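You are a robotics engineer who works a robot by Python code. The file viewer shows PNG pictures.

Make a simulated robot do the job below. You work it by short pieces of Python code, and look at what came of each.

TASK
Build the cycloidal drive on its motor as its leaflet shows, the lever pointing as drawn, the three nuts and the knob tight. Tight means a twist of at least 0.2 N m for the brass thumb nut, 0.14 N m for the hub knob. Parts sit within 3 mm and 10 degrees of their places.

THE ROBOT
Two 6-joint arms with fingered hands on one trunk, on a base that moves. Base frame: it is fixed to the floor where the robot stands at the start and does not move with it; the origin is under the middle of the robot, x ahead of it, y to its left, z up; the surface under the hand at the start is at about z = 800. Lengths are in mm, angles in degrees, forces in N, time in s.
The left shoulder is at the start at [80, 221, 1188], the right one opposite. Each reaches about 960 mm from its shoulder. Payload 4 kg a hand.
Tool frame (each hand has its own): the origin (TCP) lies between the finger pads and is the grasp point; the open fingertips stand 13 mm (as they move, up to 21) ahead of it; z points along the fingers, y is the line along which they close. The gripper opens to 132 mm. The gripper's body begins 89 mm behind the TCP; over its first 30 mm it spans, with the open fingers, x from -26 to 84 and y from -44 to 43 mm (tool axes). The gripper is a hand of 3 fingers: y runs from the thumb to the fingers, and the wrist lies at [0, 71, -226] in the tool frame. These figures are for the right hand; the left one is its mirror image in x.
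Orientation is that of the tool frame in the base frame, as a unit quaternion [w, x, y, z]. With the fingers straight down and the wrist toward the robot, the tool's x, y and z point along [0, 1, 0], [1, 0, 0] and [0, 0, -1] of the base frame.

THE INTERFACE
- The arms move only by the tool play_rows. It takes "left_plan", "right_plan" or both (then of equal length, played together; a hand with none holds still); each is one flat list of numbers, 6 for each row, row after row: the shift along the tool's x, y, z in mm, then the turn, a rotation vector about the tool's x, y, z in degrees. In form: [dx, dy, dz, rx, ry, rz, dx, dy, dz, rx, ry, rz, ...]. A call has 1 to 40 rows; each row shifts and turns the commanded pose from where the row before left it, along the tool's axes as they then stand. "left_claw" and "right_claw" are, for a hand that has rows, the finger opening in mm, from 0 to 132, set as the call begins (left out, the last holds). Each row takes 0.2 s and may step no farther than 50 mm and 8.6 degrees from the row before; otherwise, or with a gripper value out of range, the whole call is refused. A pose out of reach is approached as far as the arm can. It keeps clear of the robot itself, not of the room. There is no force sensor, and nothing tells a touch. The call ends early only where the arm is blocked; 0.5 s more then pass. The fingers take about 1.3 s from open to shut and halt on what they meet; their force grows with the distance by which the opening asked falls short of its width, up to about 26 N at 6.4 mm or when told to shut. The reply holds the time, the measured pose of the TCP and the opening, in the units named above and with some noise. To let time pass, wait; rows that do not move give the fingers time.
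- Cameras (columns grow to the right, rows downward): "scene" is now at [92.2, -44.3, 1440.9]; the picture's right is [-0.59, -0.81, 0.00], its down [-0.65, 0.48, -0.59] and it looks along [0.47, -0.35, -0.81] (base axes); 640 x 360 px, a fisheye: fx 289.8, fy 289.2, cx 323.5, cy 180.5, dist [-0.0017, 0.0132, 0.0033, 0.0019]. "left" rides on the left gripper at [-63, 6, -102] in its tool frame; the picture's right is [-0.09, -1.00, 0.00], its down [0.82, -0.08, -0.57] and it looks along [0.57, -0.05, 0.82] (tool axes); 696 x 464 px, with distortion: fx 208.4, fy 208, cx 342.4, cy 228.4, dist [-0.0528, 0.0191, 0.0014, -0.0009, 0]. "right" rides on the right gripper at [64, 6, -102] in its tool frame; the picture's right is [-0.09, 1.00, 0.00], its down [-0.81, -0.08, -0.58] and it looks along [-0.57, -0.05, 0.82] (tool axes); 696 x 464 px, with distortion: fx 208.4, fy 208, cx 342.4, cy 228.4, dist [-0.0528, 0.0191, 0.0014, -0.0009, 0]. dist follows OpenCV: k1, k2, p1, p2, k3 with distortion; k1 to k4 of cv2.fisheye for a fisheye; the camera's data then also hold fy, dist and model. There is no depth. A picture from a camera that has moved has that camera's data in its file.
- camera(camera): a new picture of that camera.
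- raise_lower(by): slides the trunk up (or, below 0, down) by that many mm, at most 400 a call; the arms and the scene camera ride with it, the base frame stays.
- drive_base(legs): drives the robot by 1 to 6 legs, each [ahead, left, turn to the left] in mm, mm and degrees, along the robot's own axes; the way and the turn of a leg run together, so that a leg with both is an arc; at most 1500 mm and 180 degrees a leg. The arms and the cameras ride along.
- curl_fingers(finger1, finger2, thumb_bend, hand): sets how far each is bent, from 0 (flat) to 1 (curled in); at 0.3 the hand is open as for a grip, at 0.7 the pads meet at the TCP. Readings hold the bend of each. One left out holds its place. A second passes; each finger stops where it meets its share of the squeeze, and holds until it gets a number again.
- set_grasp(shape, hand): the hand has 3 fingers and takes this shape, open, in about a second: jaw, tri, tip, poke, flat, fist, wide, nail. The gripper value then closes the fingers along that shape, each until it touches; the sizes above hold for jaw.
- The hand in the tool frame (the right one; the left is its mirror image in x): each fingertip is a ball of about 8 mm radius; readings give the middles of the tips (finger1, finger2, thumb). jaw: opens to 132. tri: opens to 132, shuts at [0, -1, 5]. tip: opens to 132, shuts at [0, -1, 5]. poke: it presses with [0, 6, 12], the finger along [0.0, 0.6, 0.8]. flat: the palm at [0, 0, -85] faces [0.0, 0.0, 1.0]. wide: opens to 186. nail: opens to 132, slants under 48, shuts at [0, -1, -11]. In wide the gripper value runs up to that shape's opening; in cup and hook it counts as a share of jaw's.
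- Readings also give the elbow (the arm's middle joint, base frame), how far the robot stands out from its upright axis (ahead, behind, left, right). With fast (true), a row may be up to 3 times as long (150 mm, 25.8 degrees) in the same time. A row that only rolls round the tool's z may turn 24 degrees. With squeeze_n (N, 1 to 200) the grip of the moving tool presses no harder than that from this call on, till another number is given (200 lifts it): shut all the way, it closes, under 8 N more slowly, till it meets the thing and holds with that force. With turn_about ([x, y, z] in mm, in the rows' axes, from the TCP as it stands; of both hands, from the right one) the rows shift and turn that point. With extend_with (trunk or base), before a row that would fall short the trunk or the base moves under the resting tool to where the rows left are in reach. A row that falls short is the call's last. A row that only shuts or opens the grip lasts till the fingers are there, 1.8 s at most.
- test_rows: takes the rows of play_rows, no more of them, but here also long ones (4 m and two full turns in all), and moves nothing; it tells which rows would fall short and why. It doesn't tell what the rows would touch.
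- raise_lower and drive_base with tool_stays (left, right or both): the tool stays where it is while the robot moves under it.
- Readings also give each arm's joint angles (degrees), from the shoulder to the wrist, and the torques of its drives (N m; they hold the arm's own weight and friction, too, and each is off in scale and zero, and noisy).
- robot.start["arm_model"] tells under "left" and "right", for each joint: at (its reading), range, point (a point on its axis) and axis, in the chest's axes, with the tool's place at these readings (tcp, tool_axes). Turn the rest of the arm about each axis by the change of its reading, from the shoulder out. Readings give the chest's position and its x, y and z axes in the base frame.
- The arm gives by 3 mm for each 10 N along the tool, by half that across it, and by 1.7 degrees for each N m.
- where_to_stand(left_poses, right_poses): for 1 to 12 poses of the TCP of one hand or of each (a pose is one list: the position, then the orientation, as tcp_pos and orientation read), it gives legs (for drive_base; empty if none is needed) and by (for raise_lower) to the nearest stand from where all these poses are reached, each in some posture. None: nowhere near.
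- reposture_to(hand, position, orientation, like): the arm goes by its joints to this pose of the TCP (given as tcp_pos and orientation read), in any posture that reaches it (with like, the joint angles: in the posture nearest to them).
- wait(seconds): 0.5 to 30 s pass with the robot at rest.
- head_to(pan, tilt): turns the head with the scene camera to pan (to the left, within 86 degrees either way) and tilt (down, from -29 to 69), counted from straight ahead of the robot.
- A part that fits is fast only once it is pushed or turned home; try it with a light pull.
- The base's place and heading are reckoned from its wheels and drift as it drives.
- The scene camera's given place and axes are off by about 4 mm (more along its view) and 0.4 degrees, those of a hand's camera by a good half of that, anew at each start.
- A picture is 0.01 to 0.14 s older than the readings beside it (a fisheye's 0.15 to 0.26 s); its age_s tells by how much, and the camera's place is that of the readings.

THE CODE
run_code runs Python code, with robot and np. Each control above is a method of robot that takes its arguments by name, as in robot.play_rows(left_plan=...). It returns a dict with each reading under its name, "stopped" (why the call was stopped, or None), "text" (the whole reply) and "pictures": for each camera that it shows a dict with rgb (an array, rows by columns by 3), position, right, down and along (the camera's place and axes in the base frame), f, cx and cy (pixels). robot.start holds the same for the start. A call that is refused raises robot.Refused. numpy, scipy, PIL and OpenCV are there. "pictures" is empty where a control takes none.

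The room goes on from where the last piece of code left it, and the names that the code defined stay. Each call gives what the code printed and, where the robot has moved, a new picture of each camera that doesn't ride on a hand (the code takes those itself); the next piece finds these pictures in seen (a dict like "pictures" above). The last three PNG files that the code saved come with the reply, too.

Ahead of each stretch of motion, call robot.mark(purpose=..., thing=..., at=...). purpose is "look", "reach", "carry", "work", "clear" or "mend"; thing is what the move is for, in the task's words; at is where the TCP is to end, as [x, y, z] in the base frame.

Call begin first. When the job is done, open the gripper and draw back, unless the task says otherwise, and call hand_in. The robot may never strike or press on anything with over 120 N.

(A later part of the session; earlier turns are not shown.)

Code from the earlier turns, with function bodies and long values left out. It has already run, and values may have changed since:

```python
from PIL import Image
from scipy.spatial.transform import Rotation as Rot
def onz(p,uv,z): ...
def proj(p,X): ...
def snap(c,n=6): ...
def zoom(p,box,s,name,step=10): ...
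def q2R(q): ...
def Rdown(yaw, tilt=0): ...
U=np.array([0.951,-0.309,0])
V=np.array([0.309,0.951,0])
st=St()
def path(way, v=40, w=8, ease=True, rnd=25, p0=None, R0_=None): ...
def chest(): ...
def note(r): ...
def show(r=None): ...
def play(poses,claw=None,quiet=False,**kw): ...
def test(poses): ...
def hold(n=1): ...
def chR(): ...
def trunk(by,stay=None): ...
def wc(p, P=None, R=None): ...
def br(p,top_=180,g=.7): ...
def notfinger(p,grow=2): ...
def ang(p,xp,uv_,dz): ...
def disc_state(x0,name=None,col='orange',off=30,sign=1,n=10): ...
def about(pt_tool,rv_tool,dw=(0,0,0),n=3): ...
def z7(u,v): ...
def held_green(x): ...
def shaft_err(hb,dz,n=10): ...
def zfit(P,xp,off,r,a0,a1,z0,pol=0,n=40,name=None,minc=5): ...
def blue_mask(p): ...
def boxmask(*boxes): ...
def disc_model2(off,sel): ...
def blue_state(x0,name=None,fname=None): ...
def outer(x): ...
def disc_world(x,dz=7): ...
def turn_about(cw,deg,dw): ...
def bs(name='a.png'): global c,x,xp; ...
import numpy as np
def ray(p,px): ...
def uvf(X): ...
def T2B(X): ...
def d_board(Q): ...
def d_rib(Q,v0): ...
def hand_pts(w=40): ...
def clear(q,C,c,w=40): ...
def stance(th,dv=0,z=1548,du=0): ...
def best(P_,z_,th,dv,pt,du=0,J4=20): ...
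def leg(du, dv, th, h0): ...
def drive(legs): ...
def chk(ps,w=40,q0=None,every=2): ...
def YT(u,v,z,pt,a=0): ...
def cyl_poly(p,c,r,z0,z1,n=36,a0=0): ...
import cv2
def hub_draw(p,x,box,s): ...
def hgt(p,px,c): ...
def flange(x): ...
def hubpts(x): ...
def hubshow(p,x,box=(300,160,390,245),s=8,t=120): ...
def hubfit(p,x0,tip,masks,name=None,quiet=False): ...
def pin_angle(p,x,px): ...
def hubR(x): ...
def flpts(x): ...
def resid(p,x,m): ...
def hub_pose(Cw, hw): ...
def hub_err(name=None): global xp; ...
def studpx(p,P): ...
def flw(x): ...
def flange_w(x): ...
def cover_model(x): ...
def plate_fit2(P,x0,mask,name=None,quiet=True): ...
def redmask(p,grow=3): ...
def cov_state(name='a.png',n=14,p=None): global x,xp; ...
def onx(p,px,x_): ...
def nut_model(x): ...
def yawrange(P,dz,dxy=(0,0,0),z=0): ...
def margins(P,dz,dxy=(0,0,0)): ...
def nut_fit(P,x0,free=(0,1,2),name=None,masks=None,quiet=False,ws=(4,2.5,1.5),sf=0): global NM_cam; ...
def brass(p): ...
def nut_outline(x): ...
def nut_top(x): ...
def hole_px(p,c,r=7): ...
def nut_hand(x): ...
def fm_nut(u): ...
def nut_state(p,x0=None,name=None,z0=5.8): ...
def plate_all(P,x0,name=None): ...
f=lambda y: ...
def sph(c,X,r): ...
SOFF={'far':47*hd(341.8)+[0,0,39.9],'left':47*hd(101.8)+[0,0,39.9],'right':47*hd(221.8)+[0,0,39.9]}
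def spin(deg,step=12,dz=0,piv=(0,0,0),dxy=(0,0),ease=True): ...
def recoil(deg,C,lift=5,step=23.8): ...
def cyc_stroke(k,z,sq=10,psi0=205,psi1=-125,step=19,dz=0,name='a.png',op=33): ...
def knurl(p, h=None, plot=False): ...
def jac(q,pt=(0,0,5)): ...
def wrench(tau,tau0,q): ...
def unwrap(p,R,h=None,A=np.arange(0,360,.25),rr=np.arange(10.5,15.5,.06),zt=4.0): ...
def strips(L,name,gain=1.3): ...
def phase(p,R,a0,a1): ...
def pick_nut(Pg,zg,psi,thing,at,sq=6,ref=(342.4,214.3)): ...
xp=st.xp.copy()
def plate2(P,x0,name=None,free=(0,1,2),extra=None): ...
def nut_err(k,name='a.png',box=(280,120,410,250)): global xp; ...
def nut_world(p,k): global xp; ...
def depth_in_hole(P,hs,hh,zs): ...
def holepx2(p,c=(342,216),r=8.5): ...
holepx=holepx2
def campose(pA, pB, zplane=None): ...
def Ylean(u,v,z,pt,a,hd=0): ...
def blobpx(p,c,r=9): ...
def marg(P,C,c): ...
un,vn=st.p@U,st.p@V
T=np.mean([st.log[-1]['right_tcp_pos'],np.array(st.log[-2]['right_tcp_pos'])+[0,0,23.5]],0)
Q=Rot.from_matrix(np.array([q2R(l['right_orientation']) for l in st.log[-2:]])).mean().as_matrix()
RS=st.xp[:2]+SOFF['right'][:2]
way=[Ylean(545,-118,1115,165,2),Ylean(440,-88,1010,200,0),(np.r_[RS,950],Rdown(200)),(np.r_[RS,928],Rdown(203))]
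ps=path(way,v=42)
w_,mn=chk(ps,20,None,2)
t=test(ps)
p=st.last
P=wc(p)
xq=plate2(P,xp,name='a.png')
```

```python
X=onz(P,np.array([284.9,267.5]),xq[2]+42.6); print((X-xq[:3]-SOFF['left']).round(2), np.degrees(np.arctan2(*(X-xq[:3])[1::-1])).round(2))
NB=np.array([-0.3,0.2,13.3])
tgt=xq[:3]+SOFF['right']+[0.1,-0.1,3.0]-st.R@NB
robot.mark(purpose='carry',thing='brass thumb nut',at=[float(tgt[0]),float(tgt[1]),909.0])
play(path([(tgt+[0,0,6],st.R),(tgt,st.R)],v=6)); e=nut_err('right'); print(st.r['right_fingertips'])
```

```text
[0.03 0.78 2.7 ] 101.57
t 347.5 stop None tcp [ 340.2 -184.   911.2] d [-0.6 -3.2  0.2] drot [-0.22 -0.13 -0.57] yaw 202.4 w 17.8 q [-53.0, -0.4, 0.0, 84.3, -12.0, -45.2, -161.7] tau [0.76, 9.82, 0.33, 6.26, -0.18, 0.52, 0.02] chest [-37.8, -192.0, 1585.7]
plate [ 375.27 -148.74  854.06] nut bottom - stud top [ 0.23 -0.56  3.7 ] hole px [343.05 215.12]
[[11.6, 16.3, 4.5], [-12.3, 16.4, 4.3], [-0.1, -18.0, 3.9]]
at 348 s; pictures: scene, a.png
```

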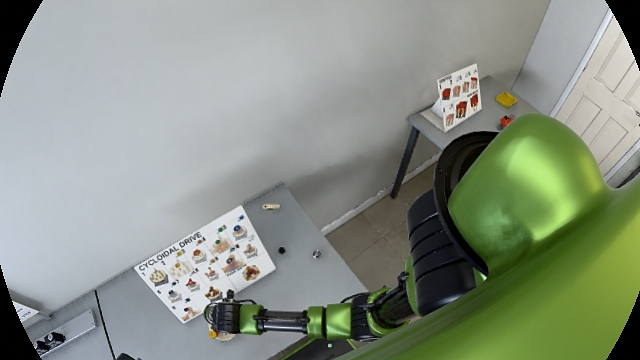

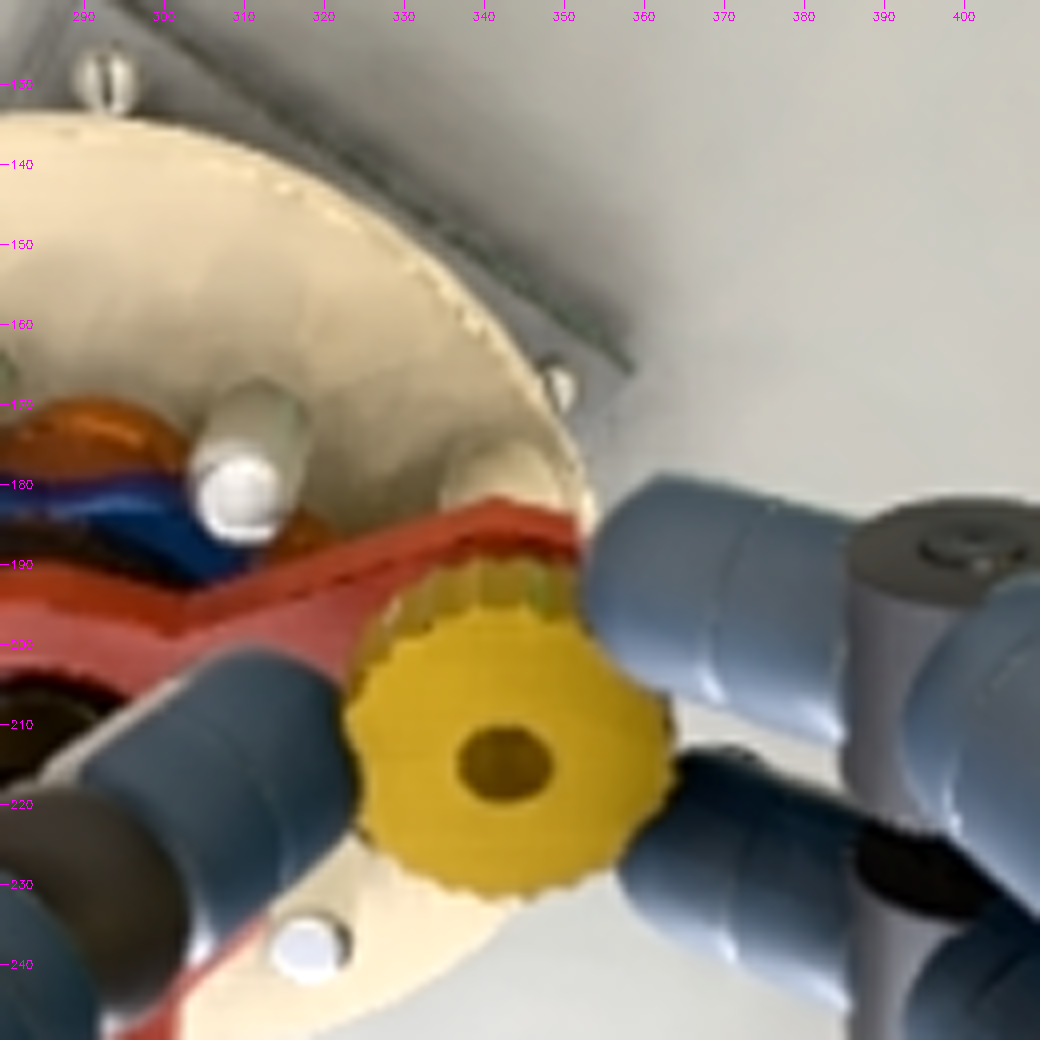

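```python
_p2=plate2
def plate2c(P,x0,name=None):
    x=np.array(x0,float)
    for i in range(4):
        xn=_p2(P,x,name=name)
        if np.abs(xn-x).max()<.05: return xn
        x=xn
    return x
def nut_err(k,name='a.png',box=(280,120,410,250)):
    global xp
    p=snap('right',12); P=wc(p); st.last=p; xp=plate2c(P,xp); e=st.p+st.R@NB-(xp[:3]+SOFF[k]); print('plate',xp[:3].round(2),'nut bottom - stud top',e.round(2),'hole px',holepx(p))
    if name: zoom(br(p,220,.9),box,8,name)
    return e
def nut_world(p,k):
    P=wc(p); xq=plate2c(P,xp); h=holepx(p); z,lat=hgt(P,h,xq[:3]+SOFF[k]); print('plate',xq[:3].round(2),'hole',h,'top height',round(z-xq[2],2),'lat',lat,'stud in tool',(st.R.T@(xq[:3]+SOFF[k]-st.p)).round(2)); return xq
e=nut_err('right',None); P=wc(st.last); plate2c(P,xp,'a.png')
for k in ('far','left'):
    u=proj(P,(xp[:3]+SOFF[k]+[0,0,2.7])[None])[0]; print(k,u); 
    h=holepx(st.last,u,r=7) if k=='far' else None
    if h is not None: print(h,(onz(P,h,xp[2]+42.6)-xp[:3]-SOFF[k]).round(2))
u=u.round().astype(int); zoom(br(st.last,240,.9),(u[0]-20,u[1]-15,u[0]+20,u[1]+15),20,'b.png',step=5)
print(st.p, nut_world(st.last,'right'))
```

```text
plate [ 375.28 -148.74  854.07] nut bottom - stud top [ 0.22 -0.55  3.7 ] hole px [343.05 215.12]
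far [213.68 196.86]
[213.24 197.19] [0.28 0.33 2.7 ]
left [284.68 277.56]
plate [ 375.28 -148.75  854.08] hole [343.05 215.12] top height 51.52 lat -0.5 stud in tool [-0.89  0.19 16.99]
[ 340.77 -180.82  910.97] [ 375.28 -148.75  854.08   55.  ]
at 348 s; pictures: a.png, b.png
```

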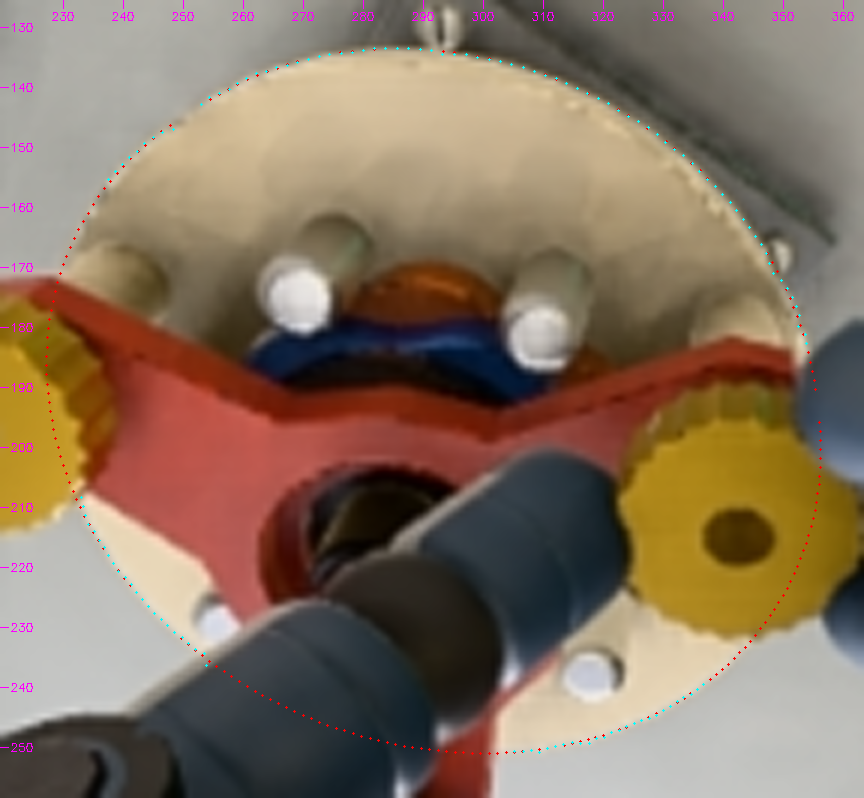

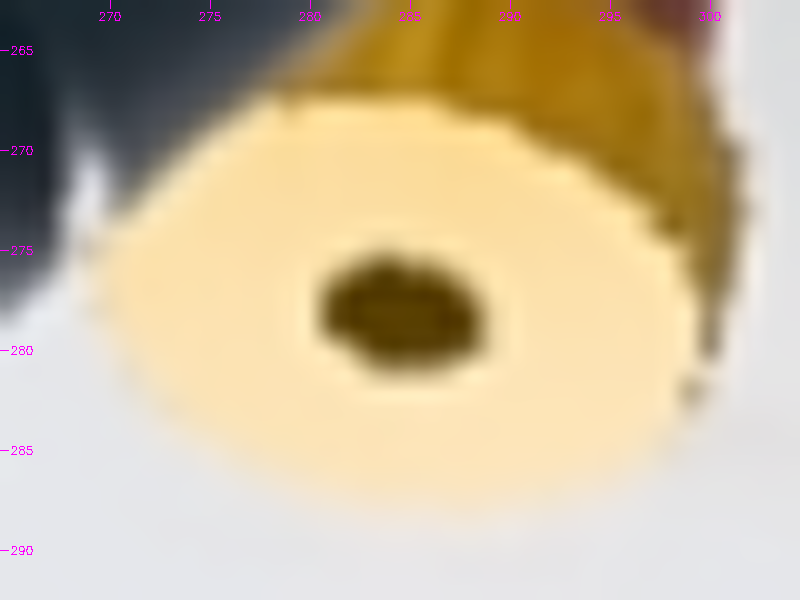

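```python
robot.mark(purpose='carry',thing='brass thumb nut',at=[340.5,-180.3,905.7])
play([(st.p+[-0.2,0.5,-1.5],st.R),(st.p+[-0.2,0.5,-3.5],st.R),(st.p+[-0.2,0.5,-5.3],st.R)])
e=nut_err('right'); nut_world(st.last,'right'); print(st.r['right_fingertips'])
```

```text
t 348.5 stop None tcp [ 340.2 -183.6  904.7] d [-0.4 -3.3 -1. ] drot [-0.22 -0.13 -0.57] yaw 202.4 w 17.8 q [-53.0, -0.1, 0.0, 83.1, -12.2, -44.2, -161.3] tau [0.83, 9.32, 0.52, 7.03, -0.34, 0.32, -0.08] chest [-37.6, -191.8, 1585.7]
plate [ 374.98 -148.78  854.46] nut bottom - stud top [ 0.32 -0.01 -1.99] hole px [342.52 215.04]
plate [ 374.98 -148.78  854.46] hole [342.52 215.04] top height 46.54 lat 0.1 stud in tool [-0.44  0.49 11.31]
[[12.0, 15.4, 5.5], [-11.0, 15.7, 4.9], [-0.1, -18.0, 3.9]]
at 349 s; pictures: scene, a.png
```

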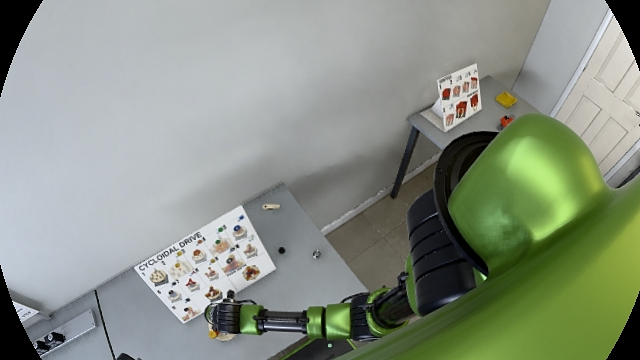

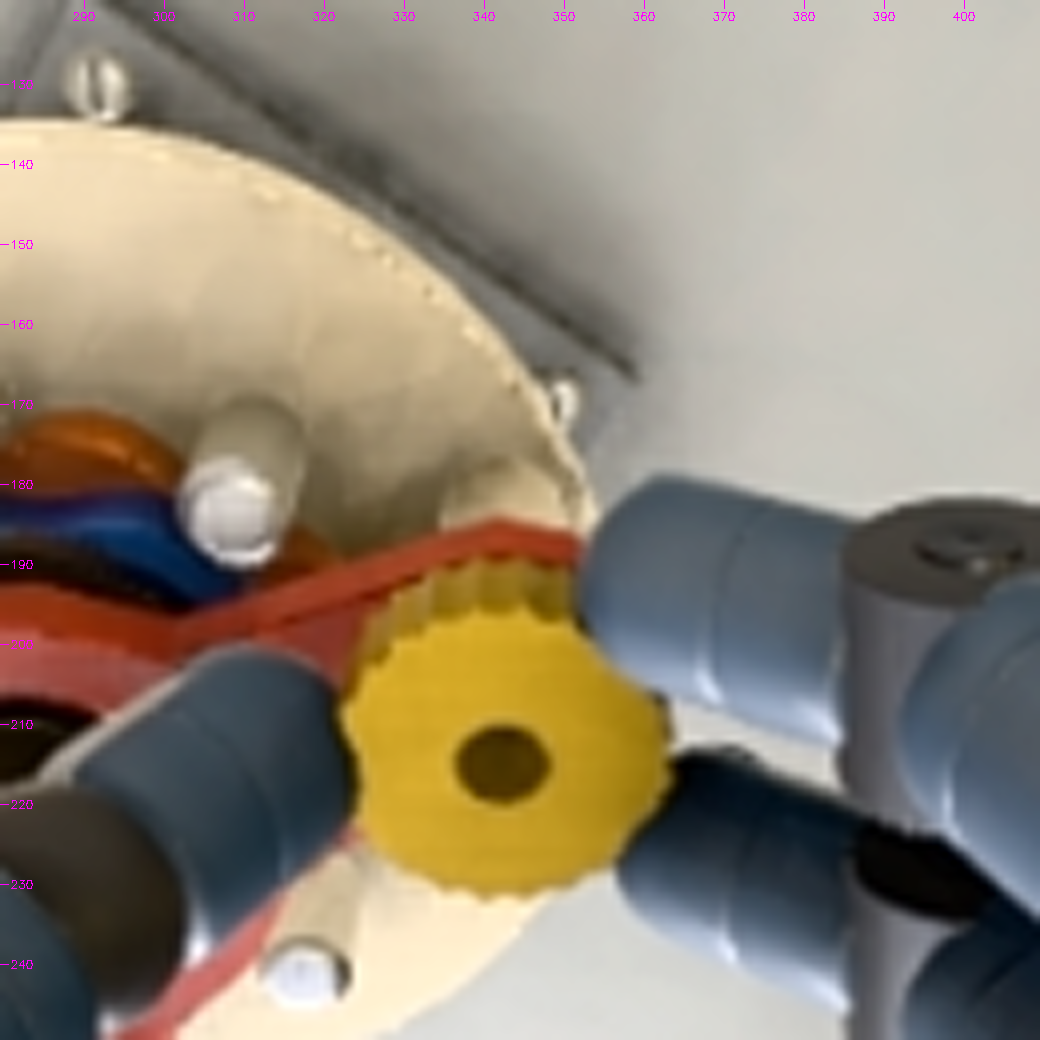

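```python
robot.mark(purpose='work',thing='brass thumb nut',at=[340.3,-180.3,904.0])
st.pre=st.last
ps=spin(-328,13,dz=-1.8,piv=(-0.3,0.2,0))
t=test(ps); print(t[:200])
if 'every row' in t:
    play(ps,claw=0,squeeze_n=8); print(st.r['right_fingertips'])
    p=snap('right',10); xq=nut_world(p,'right'); st.last=p
    Image.fromarray(np.hstack([zoom(br(q,200,.9),(305,170,385,245),9,None,step=5) for q in (st.pre,st.last)])).save('a.png')
```

```text
every row is in reach
right fingertips at the last pose, as now bent (base frame): [[341.0, -204.0, 898.0], [321.0, -190.0, 898.0], [351.0, -170.0, 899.0]]
t 354.4 stop None tcp [ 340.3 -183.8  904.8] d [-0.3 -3.7  0.9] drot [ 0.07  0.22 -0.53] yaw 234.5 w 18.9 q [-46.9, 0.8, 0.0, 81.9, 21.8, -47.7, 145.3] tau [0.81, 8.97, 0.36, 6.09, -0.17, 0.37, -0.07] chest [-38.0, -191.9, 1585.7]
[[11.6, 13.9, 4.2], [-12.9, 16.0, 3.4], [-0.1, -18.0, 3.9]]
plate [ 375.45 -148.29  854.07] hole [341.01 214.37] top height 44.23 lat 0.2 stud in tool [-0.47 -0.3   9.9 ]
at 354 s; pictures: scene, a.png
```

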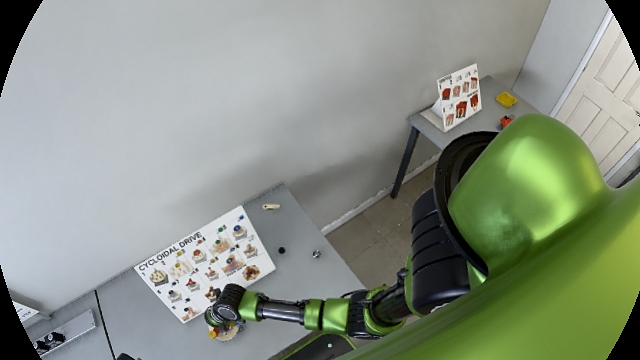

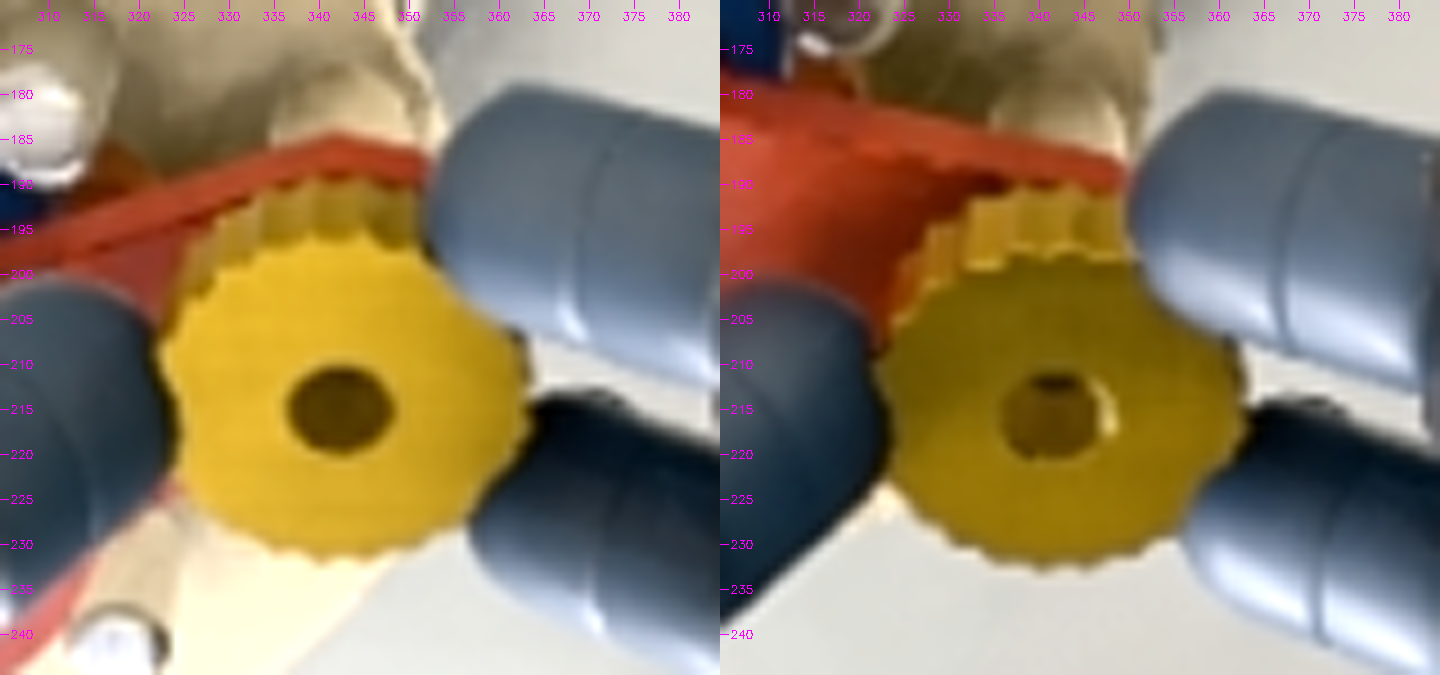

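```python
st.axis=np.array([340.2,-180.0,0])
robot.mark(purpose='work',thing='brass thumb nut',at=[340.2,-180.0,902.6])
cyc_stroke('right',902.9,sq=10,dz=-0.5,name='b.png')
cyc_stroke('right',902.8,sq=10,dz=-0.4)
```

```text
plate [ 374.53 -148.79  854.15] hole [342.93 215.95] top height 45.55 lat -0.0 stud in tool [-0.19  0.68  8.85]
t 363.5 stop None tcp [ 339.5 -183.7  901.7] d [-0.7 -3.7 -0.7] drot [-0.33  0.1  -0.17] yaw 234.8 w 19.5 q [-47.2, 0.9, 0.0, 81.4, 21.6, -47.3, 145.0] tau [1.25, 10.02, 0.5, 6.8, -0.32, 0.6, -0.15] chest [-38.0, -191.9, 1585.7]
[[11.7, 15.9, 4.4], [-11.7, 14.6, 5.1], [0.3, -18.1, 2.2]]
plate [ 375.85 -149.11  855.45] hole [341.8  214.95] top height 44.05 lat -0.1 stud in tool [0.75 0.01 7.05]
plate [ 375.11 -148.79  853.99] hole [342.12 214.9 ] top height 44.81 lat -0.1 stud in tool [0.06 0.16 8.91]
t 372.6 stop None tcp [ 339.7 -184.7  901.7] d [-0.5 -4.7 -0.7] drot [0.03 0.11 0.09] yaw 235.1 w 18.4 q [-46.9, 0.8, 0.0, 81.6, 22.3, -47.5, 144.4] tau [0.98, 10.25, 0.39, 7.49, -0.03, 0.72, -0.16] chest [-37.7, -192.1, 1585.7]
[[11.6, 15.0, 5.0], [-12.3, 15.9, 4.7], [-0.4, -19.5, 4.2]]
plate [ 375.35 -148.66  854.13] hole [341.15 214.27] top height 43.47 lat 0.3 stud in tool [ 0.08 -0.07  8.37]
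at 373 s; pictures: scene, b.png, a.png
```

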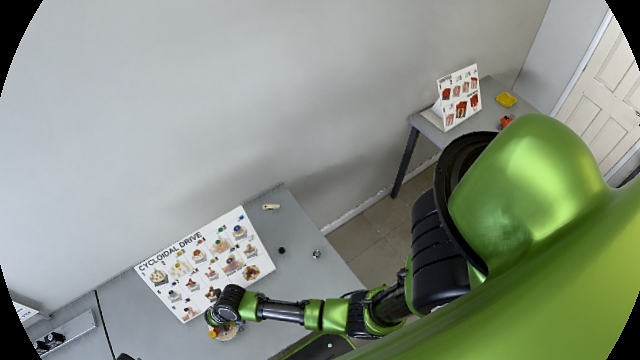

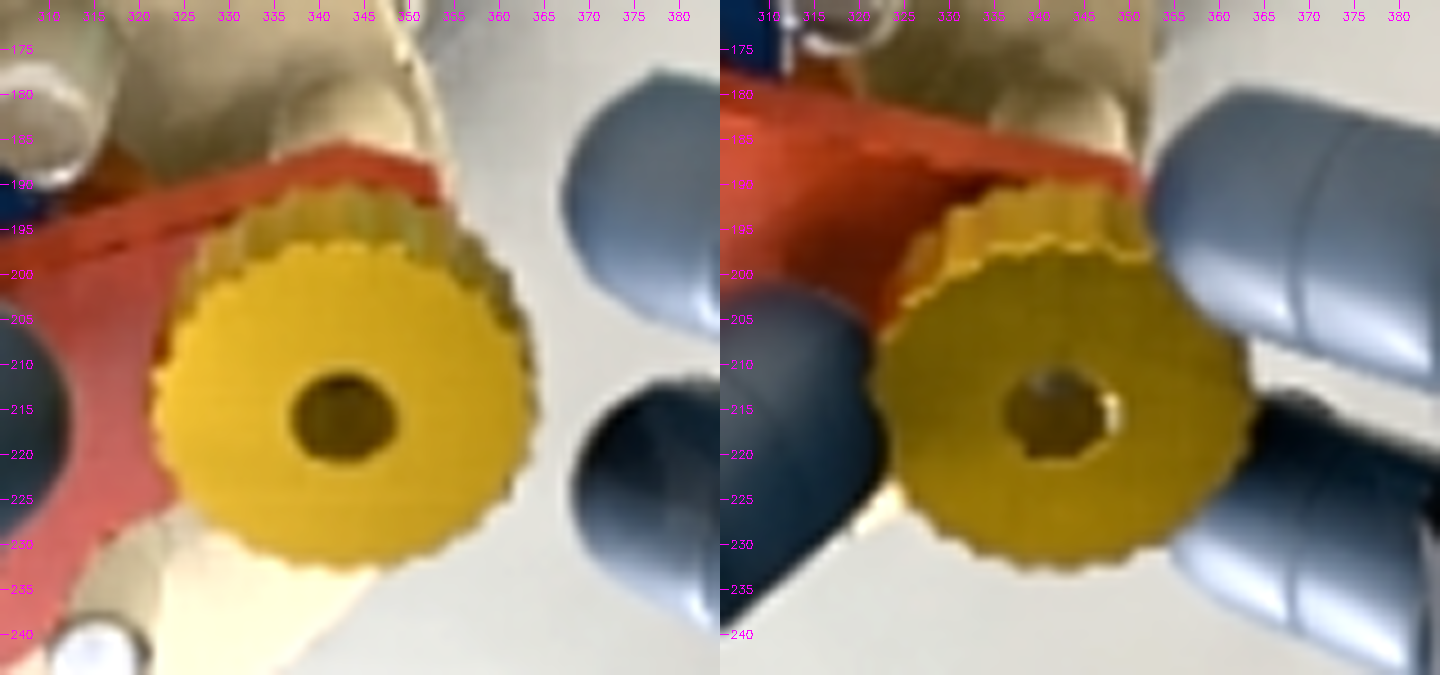

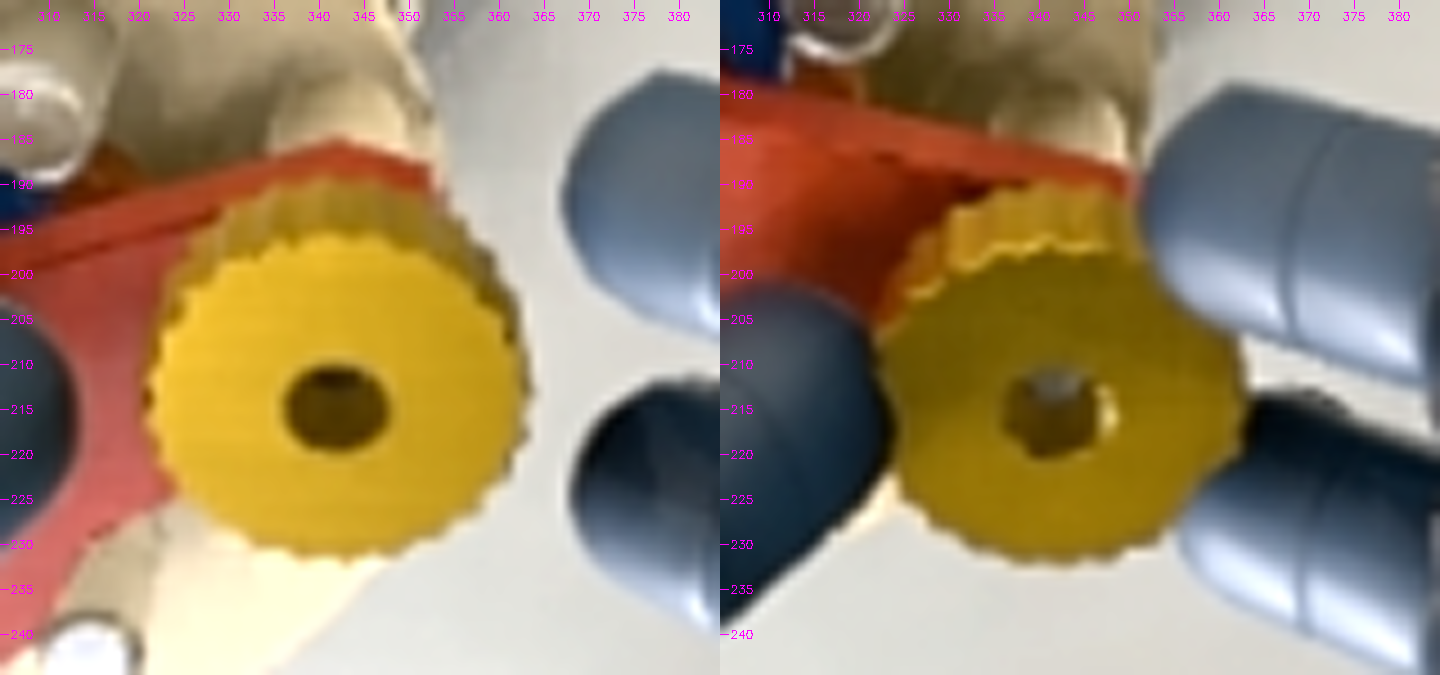

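```python
cyc_stroke('right',902.4,sq=10,dz=-0.3)
```

```text
plate [ 374.79 -149.35  853.47] hole [343.09 213.87] top height 44.33 lat -0.2 stud in tool [0.42 0.69 9.03]
t 381.9 stop None tcp [ 339.4 -184.2  901.3] d [-0.8 -4.2 -0.8] drot [-0.12  0.4  -0.06] yaw 234.9 w 18.8 q [-46.9, 1.0, 0.0, 81.4, 22.1, -47.7, 144.7] tau [1.02, 9.82, 0.5, 6.97, -0.12, 0.71, -0.08] chest [-38.0, -192.0, 1585.7]
[[12.7, 14.5, 4.6], [-11.8, 15.1, 5.3], [0.2, -17.7, 3.6]]
plate [ 375.86 -149.01  854.51] hole [341.38 213.06] top height 42.39 lat 0.1 stud in tool [ 0.7  -0.08  7.69]
at 382 s; pictures: scene, a.png
```

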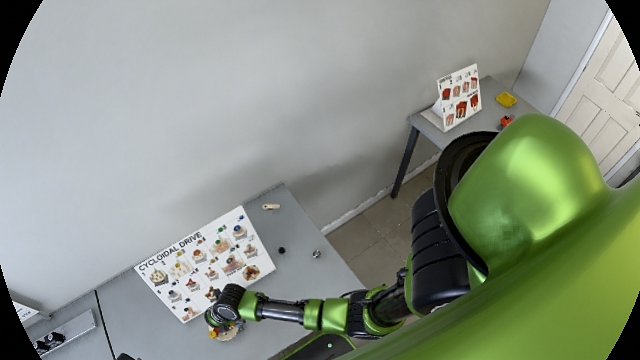

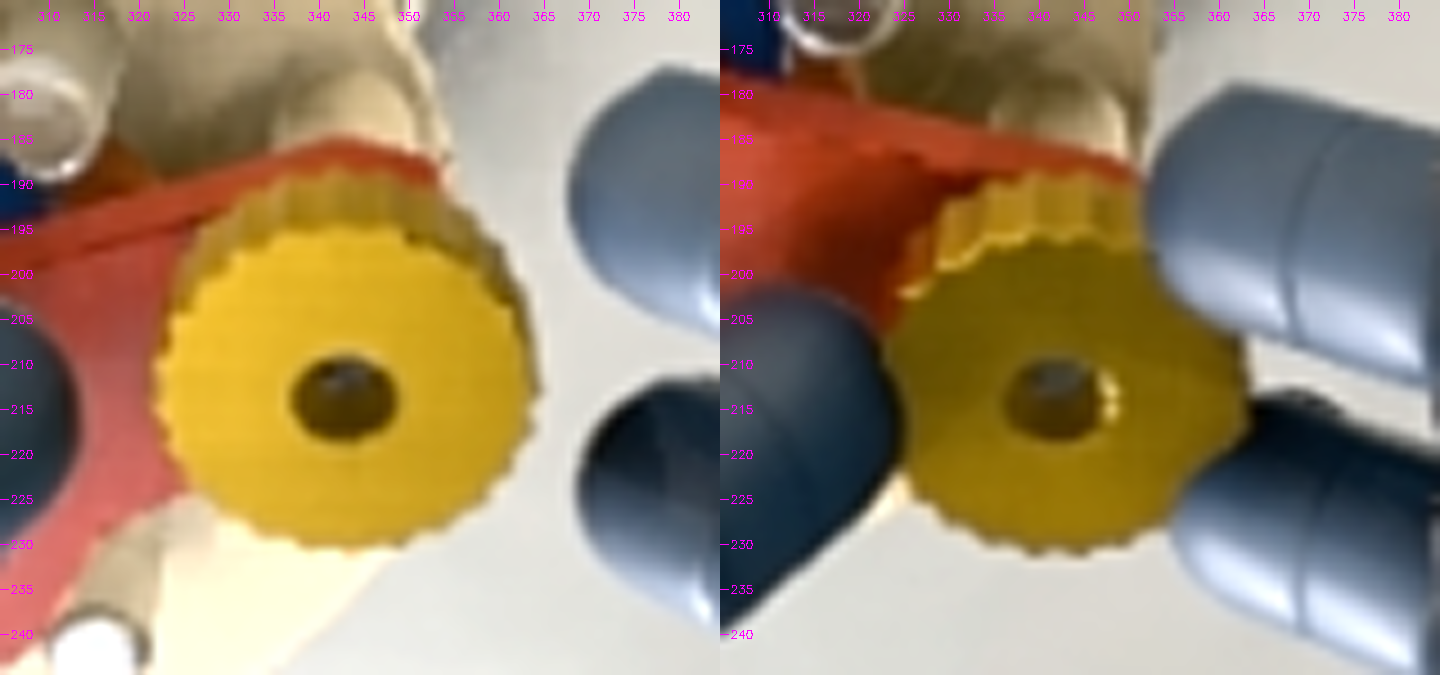

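```python
C=np.r_[st.axis[:2],902.1]
ps=recoil(330,C); t=test(ps); print(t[:60])
if 'every row' in t:
    play(ps,claw=33,quiet=True); p=snap('right',8); nut_world(p,'right')
    L=[]; R00=Rdown(0)
    play(hold(1),claw=0,squeeze_n=10,quiet=True); L.append((snap('right',8),R00))
    for i in range(4):
        play(spin(-82.5,19)); ft=st.r['right_fingertips']; p=snap('right',8); L.append((p,R00)); print(ft,holepx(p))
        if ft[0][1]<13.0: break
        if i==0: break
    strips(L,'a.png')
    Image.fromarray(np.hstack([zoom(br(q,200,.9),(305,170,385,245),9,None,step=5) for q,R in L[-2:]])).save('b.png')
```

```text
every row is in reach
right fingertips at the last pose, as 
plate [ 374.17 -148.6   852.86] hole [343.2  212.91] top height 42.04 lat 0.1 stud in tool [-0.52  0.94  9.34]
t 388.7 stop None tcp [ 339.9 -186.4  903.1] d [-0.3 -6.4  1. ] drot [-0.33 -0.1  -0.45] yaw 122.0 w 17.7 q [-60.0, 12.7, 0.0, 66.8, -39.5, -88.6, -75.4] tau [0.1, 14.82, 0.54, 6.32, -0.55, 0.3, 0.29] chest [-38.0, -192.0, 1585.7]
[[12.5, 15.4, 5.0], [-12.0, 15.5, 4.7], [0.2, -17.5, 3.6]] [342.29 212.57]
at 389 s; pictures: scene, a.png, b.png
```

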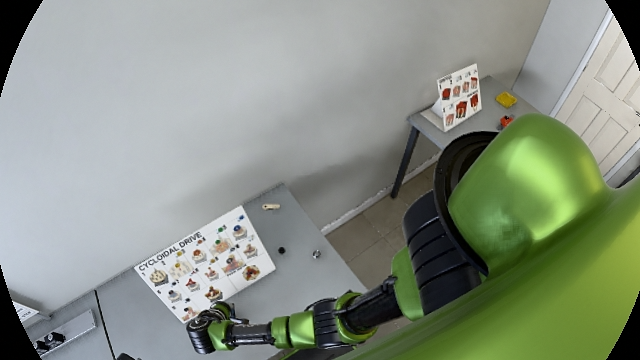

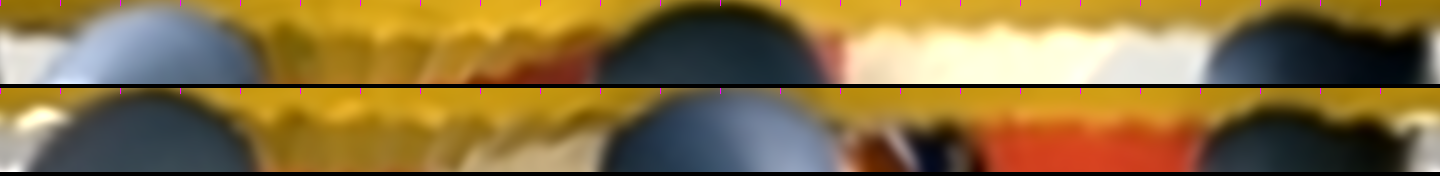

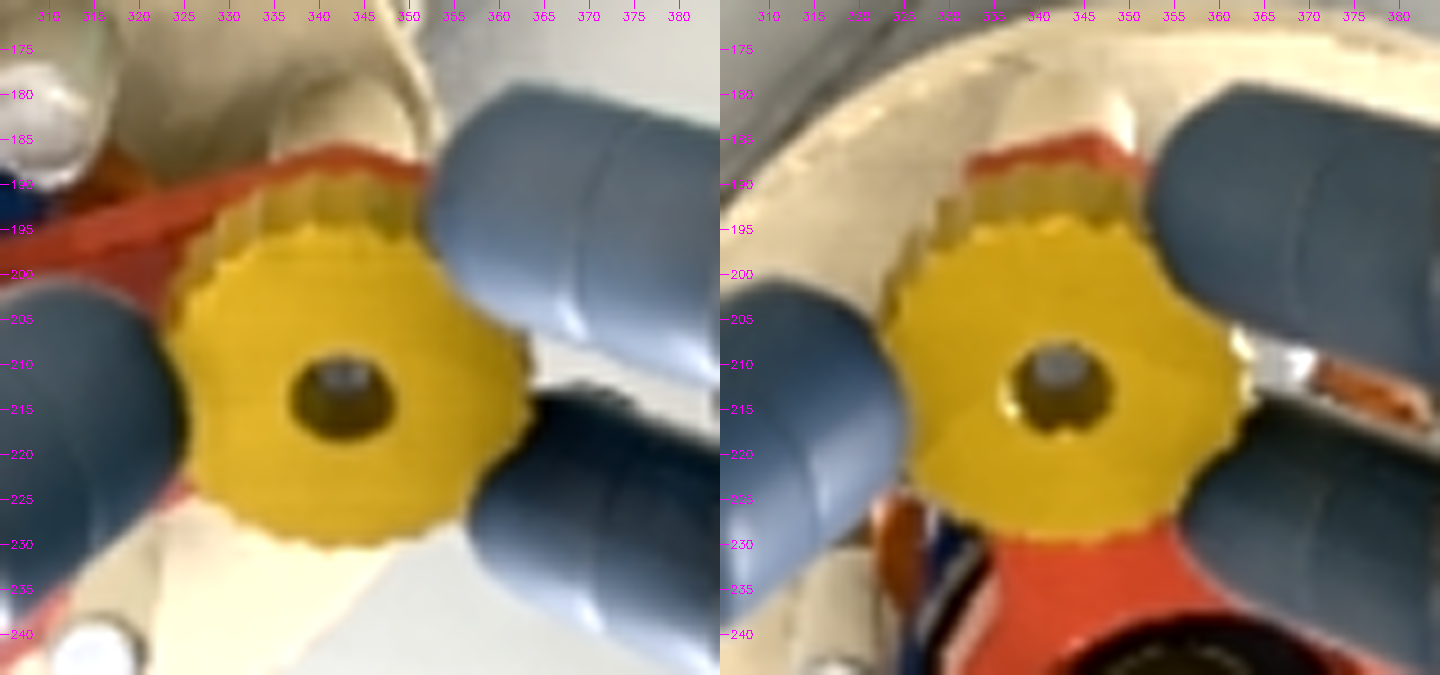

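```python
for i,dz in enumerate((-0.8,0.0,0.6)):
    play(spin(-82.5,19,dz=dz)); ft=st.r['right_fingertips']; p=snap('right',8); L.append((p,R00)); print(ft,holepx(p))
    if ft[0][1]<13.2 or i==0: break
strips(L,'a.png')
Image.fromarray(np.hstack([zoom(br(q,200,.9),(305,170,385,245),9,None,step=5) for q,R in L[-2:]])).save('b.png')
```

```text
t 390.4 stop None tcp [ 338.4 -185.5  901.9] d [-1.8 -5.5  0.6] drot [-0.51 -0.01 -0.31] yaw 39.7 w 17.6 q [-51.9, 25.5, 0.0, 47.5, -4.1, -113.1, -5.4] tau [1.97, 17.89, 0.53, 5.55, -0.36, 0.49, 0.3] chest [-38.5, -193.0, 1585.5]
[[12.5, 15.4, 5.0], [-12.4, 15.9, 5.0], [0.2, -17.5, 3.6]] [341.42 212.5 ]
at 390 s; pictures: scene, a.png, b.png
```

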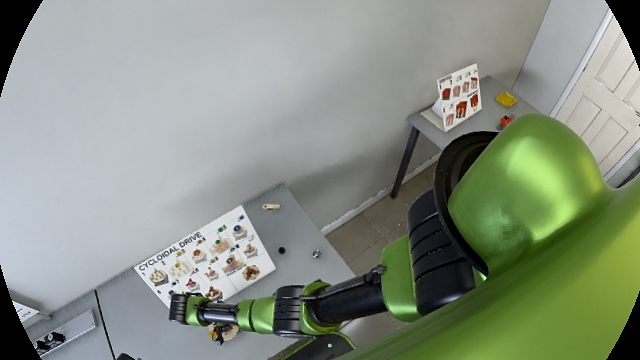

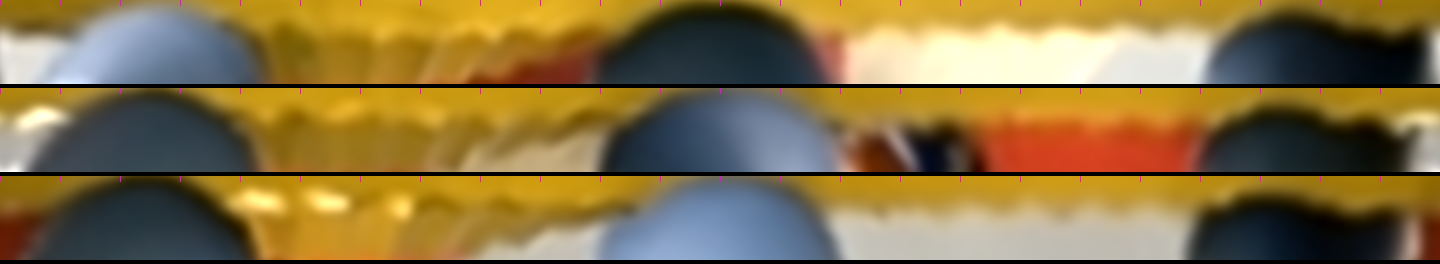

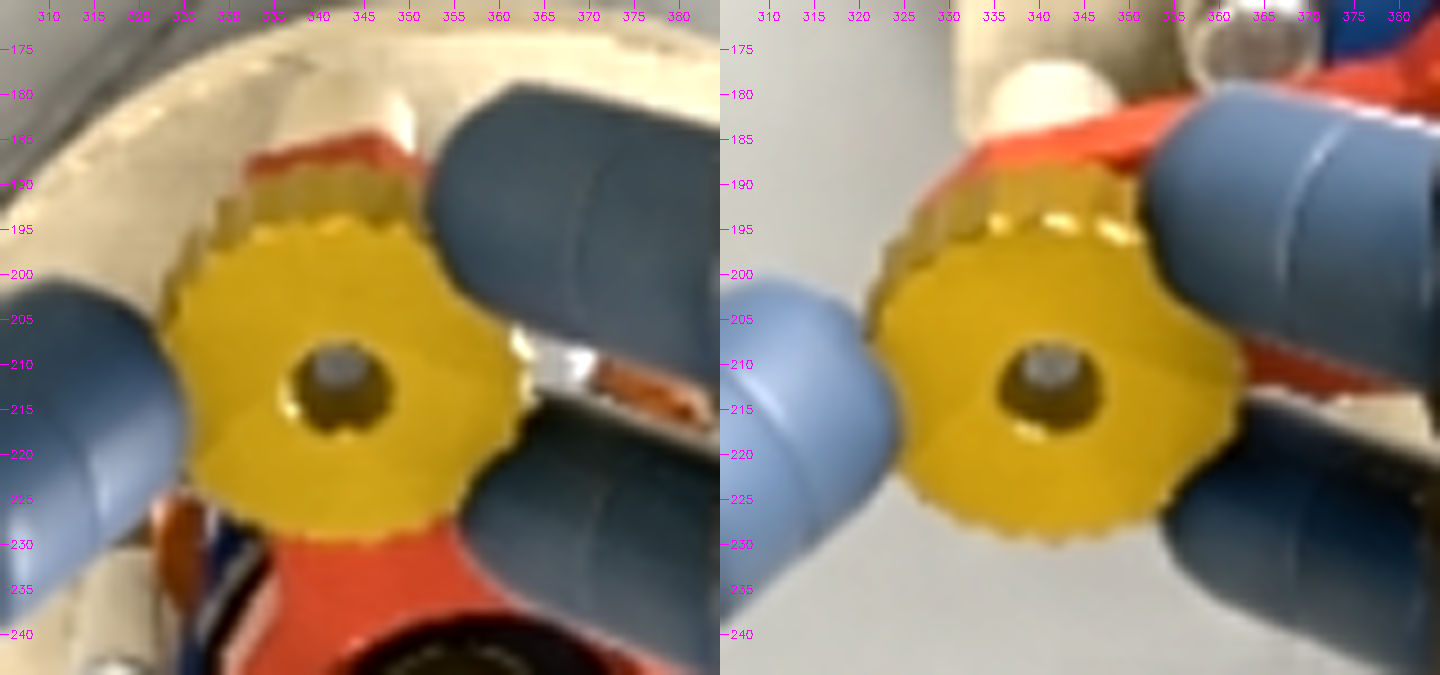

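```python
def teeth(p,R,a0=215,a1=295,h=None):
    A=np.arange(a0,a1,.25); rr=np.arange(10.5,15.5,.06); im=unwrap(p,R,h,A,rr)
    a=im[3:12].mean(0); b=im[-14:-4].mean(0); d=a-b; f=((im-b)*d).sum(-1)/(d*d).sum(-1); r=10.5+np.clip(f,-.3,1.3).sum(0)*.06
    v=r-np.polyval(np.polyfit(A,r,2),A); w=np.hanning(len(A)); F=(v*w*np.exp(-24j*np.radians(A))).sum()/w.sum()
    return round((-np.degrees(np.angle(F))/24)%15,1),round(2*abs(F),3)
print([teeth(q,R) for q,R in L])
for q,R in L: print(holepx(q))
print(nut_world(L[-1][0],'right'))
```

```text
[(np.float64(2.9), np.float64(0.191)), (np.float64(5.1), np.float64(0.198)), (np.float64(10.3), np.float64(0.143))]
[342.92 213.77]
[342.29 212.57]
[341.42 212.5 ]
plate [ 374.33 -147.13  853.7 ] hole [341.42 212.5 ] top height 43.6 lat 0.3 stud in tool [1.76 0.3  7.7 ]
[ 374.33 -147.13  853.7    55.  ]
at 390 s; pictures: none, as the robot has not moved
```

```python
play(spin(-6,6,ease=False)); p=snap('right',12); L.append((p,R00)); print(st.r['right_fingertips'],holepx(p),[teeth(q,R) for q,R in L])
```

```text
t 391.0 stop None tcp [ 338.2 -185.4  901.8] d [-2.  -5.4  0.5] drot [-0.55  0.42 -0.31] yaw 33.7 w 17.5 q [-51.1, 25.9, 0.0, 46.8, -0.4, -113.3, -0.2] tau [1.46, 17.67, 0.58, 5.18, -0.03, 0.42, 0.16] chest [-36.7, -193.2, 1586.4]
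[[12.5, 15.4, 5.0], [-12.4, 15.9, 5.0], [-0.3, -19.0, 3.8]] [341.5 212.8] [(np.float64(2.9), np.float64(0.191)), (np.float64(5.1), np.float64(0.198)), (np.float64(10.3), np.float64(0.143)), (np.float64(10.8), np.float64(0.115))]
at 391 s; pictures: scene
```

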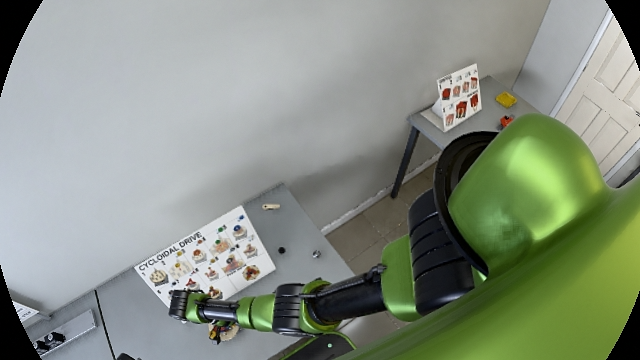

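```python
play(spin(-80,19,dz=-0.2)); p=snap('right',12); L.append((p,R00)); print(st.r['right_fingertips'],holepx(p),[teeth(q,R) for q,R in L])
Image.fromarray(np.hstack([zoom(br(q,200,.9),(305,170,385,245),9,None,step=5) for q,R in L[-2:]])).save('b.png')
```

```text
t 392.7 stop None tcp [ 340.1 -183.4  901.9] d [-0.1 -3.4  0.8] drot [-0.55  0.15 -0.31] yaw 313.7 w 17.5 q [-42.5, 14.8, 0.0, 63.9, 37.2, -93.2, 68.6] tau [3.25, 12.23, 0.31, 5.45, -0.38, -0.34, 0.31] chest [-36.4, -191.5, 1586.4]
[[12.5, 13.4, 4.6], [-12.0, 15.5, 4.8], [-0.3, -19.0, 3.8]] [340.81 215.61] [(np.float64(2.9), np.float64(0.191)), (np.float64(5.1), np.float64(0.198)), (np.float64(10.3), np.float64(0.143)), (np.float64(10.8), np.float64(0.115)), (np.float64(7.4), np.float64(0.15))]
at 393 s; pictures: scene, b.png
```

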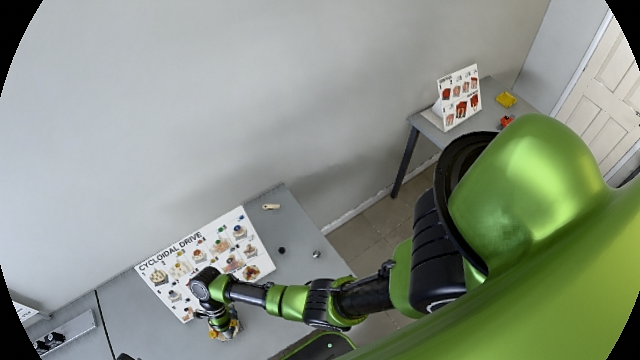

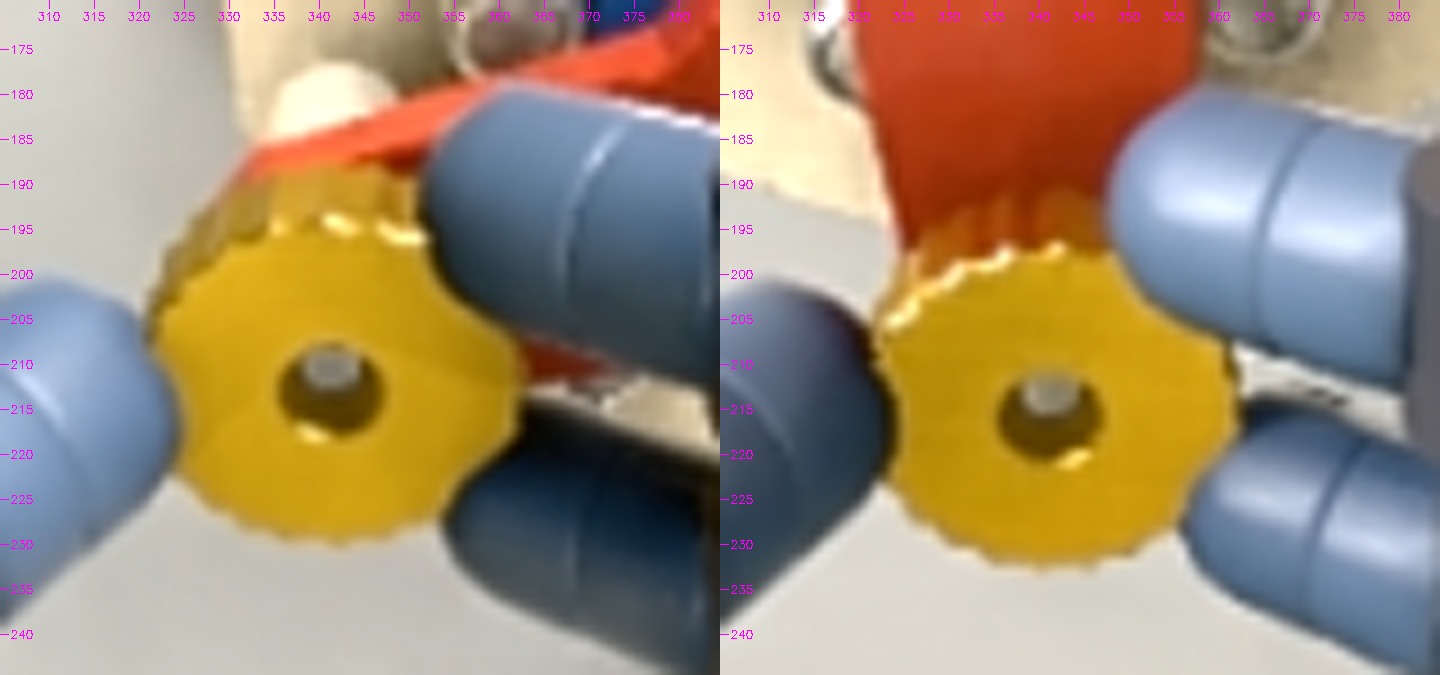

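```python
robot.mark(purpose='work',thing='brass thumb nut',at=[340.2,-180.0,898.0])
play(hold(1),claw=32,quiet=True)
p=snap('right',12); xq=nut_world(p,'right'); tgt=xq[:3]+SOFF['right']; tgt[2]=xq[2]+45.3; print(tgt,st.p)
tgt[:2]=np.clip(tgt[:2],st.p[:2]-1.5,st.p[:2]+1.5); tgt[2]=np.clip(tgt[2],897,899.5)
play(path([(tgt,st.R)],v=3),quiet=True)
play(hold(1),claw=0,squeeze_n=24); print(st.r['right_fingertips']); tau0=st.r['right_joint torques']
p0=snap('right',12); L=[(p0,R00)]
play(spin(-7,3.5,ease=False)); p1=snap('right',12); L.append((p1,R00)); print(st.r['right_fingertips'],wrench(st.r['right_joint torques'],tau0,st.q),[teeth(q,R) for q,R in L])
Image.fromarray(np.hstack([zoom(br(q,200,.9),(305,170,385,245),9,None,step=5) for q in (p0,p1)])).save('b.png')
```

```text
plate [ 373.7  -146.96  853.05] hole [338.75 214.59] top height 43.25 lat -0.5 stud in tool [ 0.08 -2.29  8.15]
[ 338.67 -178.29  898.35] [ 340.2 -180.   901.1]
t 395.9 stop None tcp [ 337.7 -181.   899.8] d [-1.  -2.5  1.4] drot [-0.26  0.02 -0.31] yaw 313.7 w 16.5 q [-42.7, 14.7, 0.0, 63.5, 37.4, -92.5, 68.4] tau [2.27, 13.77, 0.24, 5.26, -0.05, -0.24, 0.01] chest [-37.0, -192.4, 1585.2]
[[12.1, 11.4, 2.1], [-11.6, 13.7, 4.0], [-0.1, -13.3, 2.4]]
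t 396.8 stop None tcp [ 338.  -180.8  899.7] d [-0.7 -2.3  1.3] drot [-0.04 -0.25  0.09] yaw 307.1 w 15.3 q [-42.4, 13.2, 0.0, 65.7, 38.8, -88.9, 73.4] tau [2.6, 11.48, 0.36, 5.48, -0.3, -0.1, 0.25] chest [-37.0, -192.4, 1585.2]
[[12.1, 10.5, 4.1], [-11.5, 14.2, 4.5], [-0.4, -11.1, 2.5]] [-7.35 -3.66  3.38  0.37 -1.92 -0.79] [(np.float64(8.8), np.float64(0.123)), (np.float64(13.6), np.float64(0.168))]
at 397 s; pictures: scene, b.png
```

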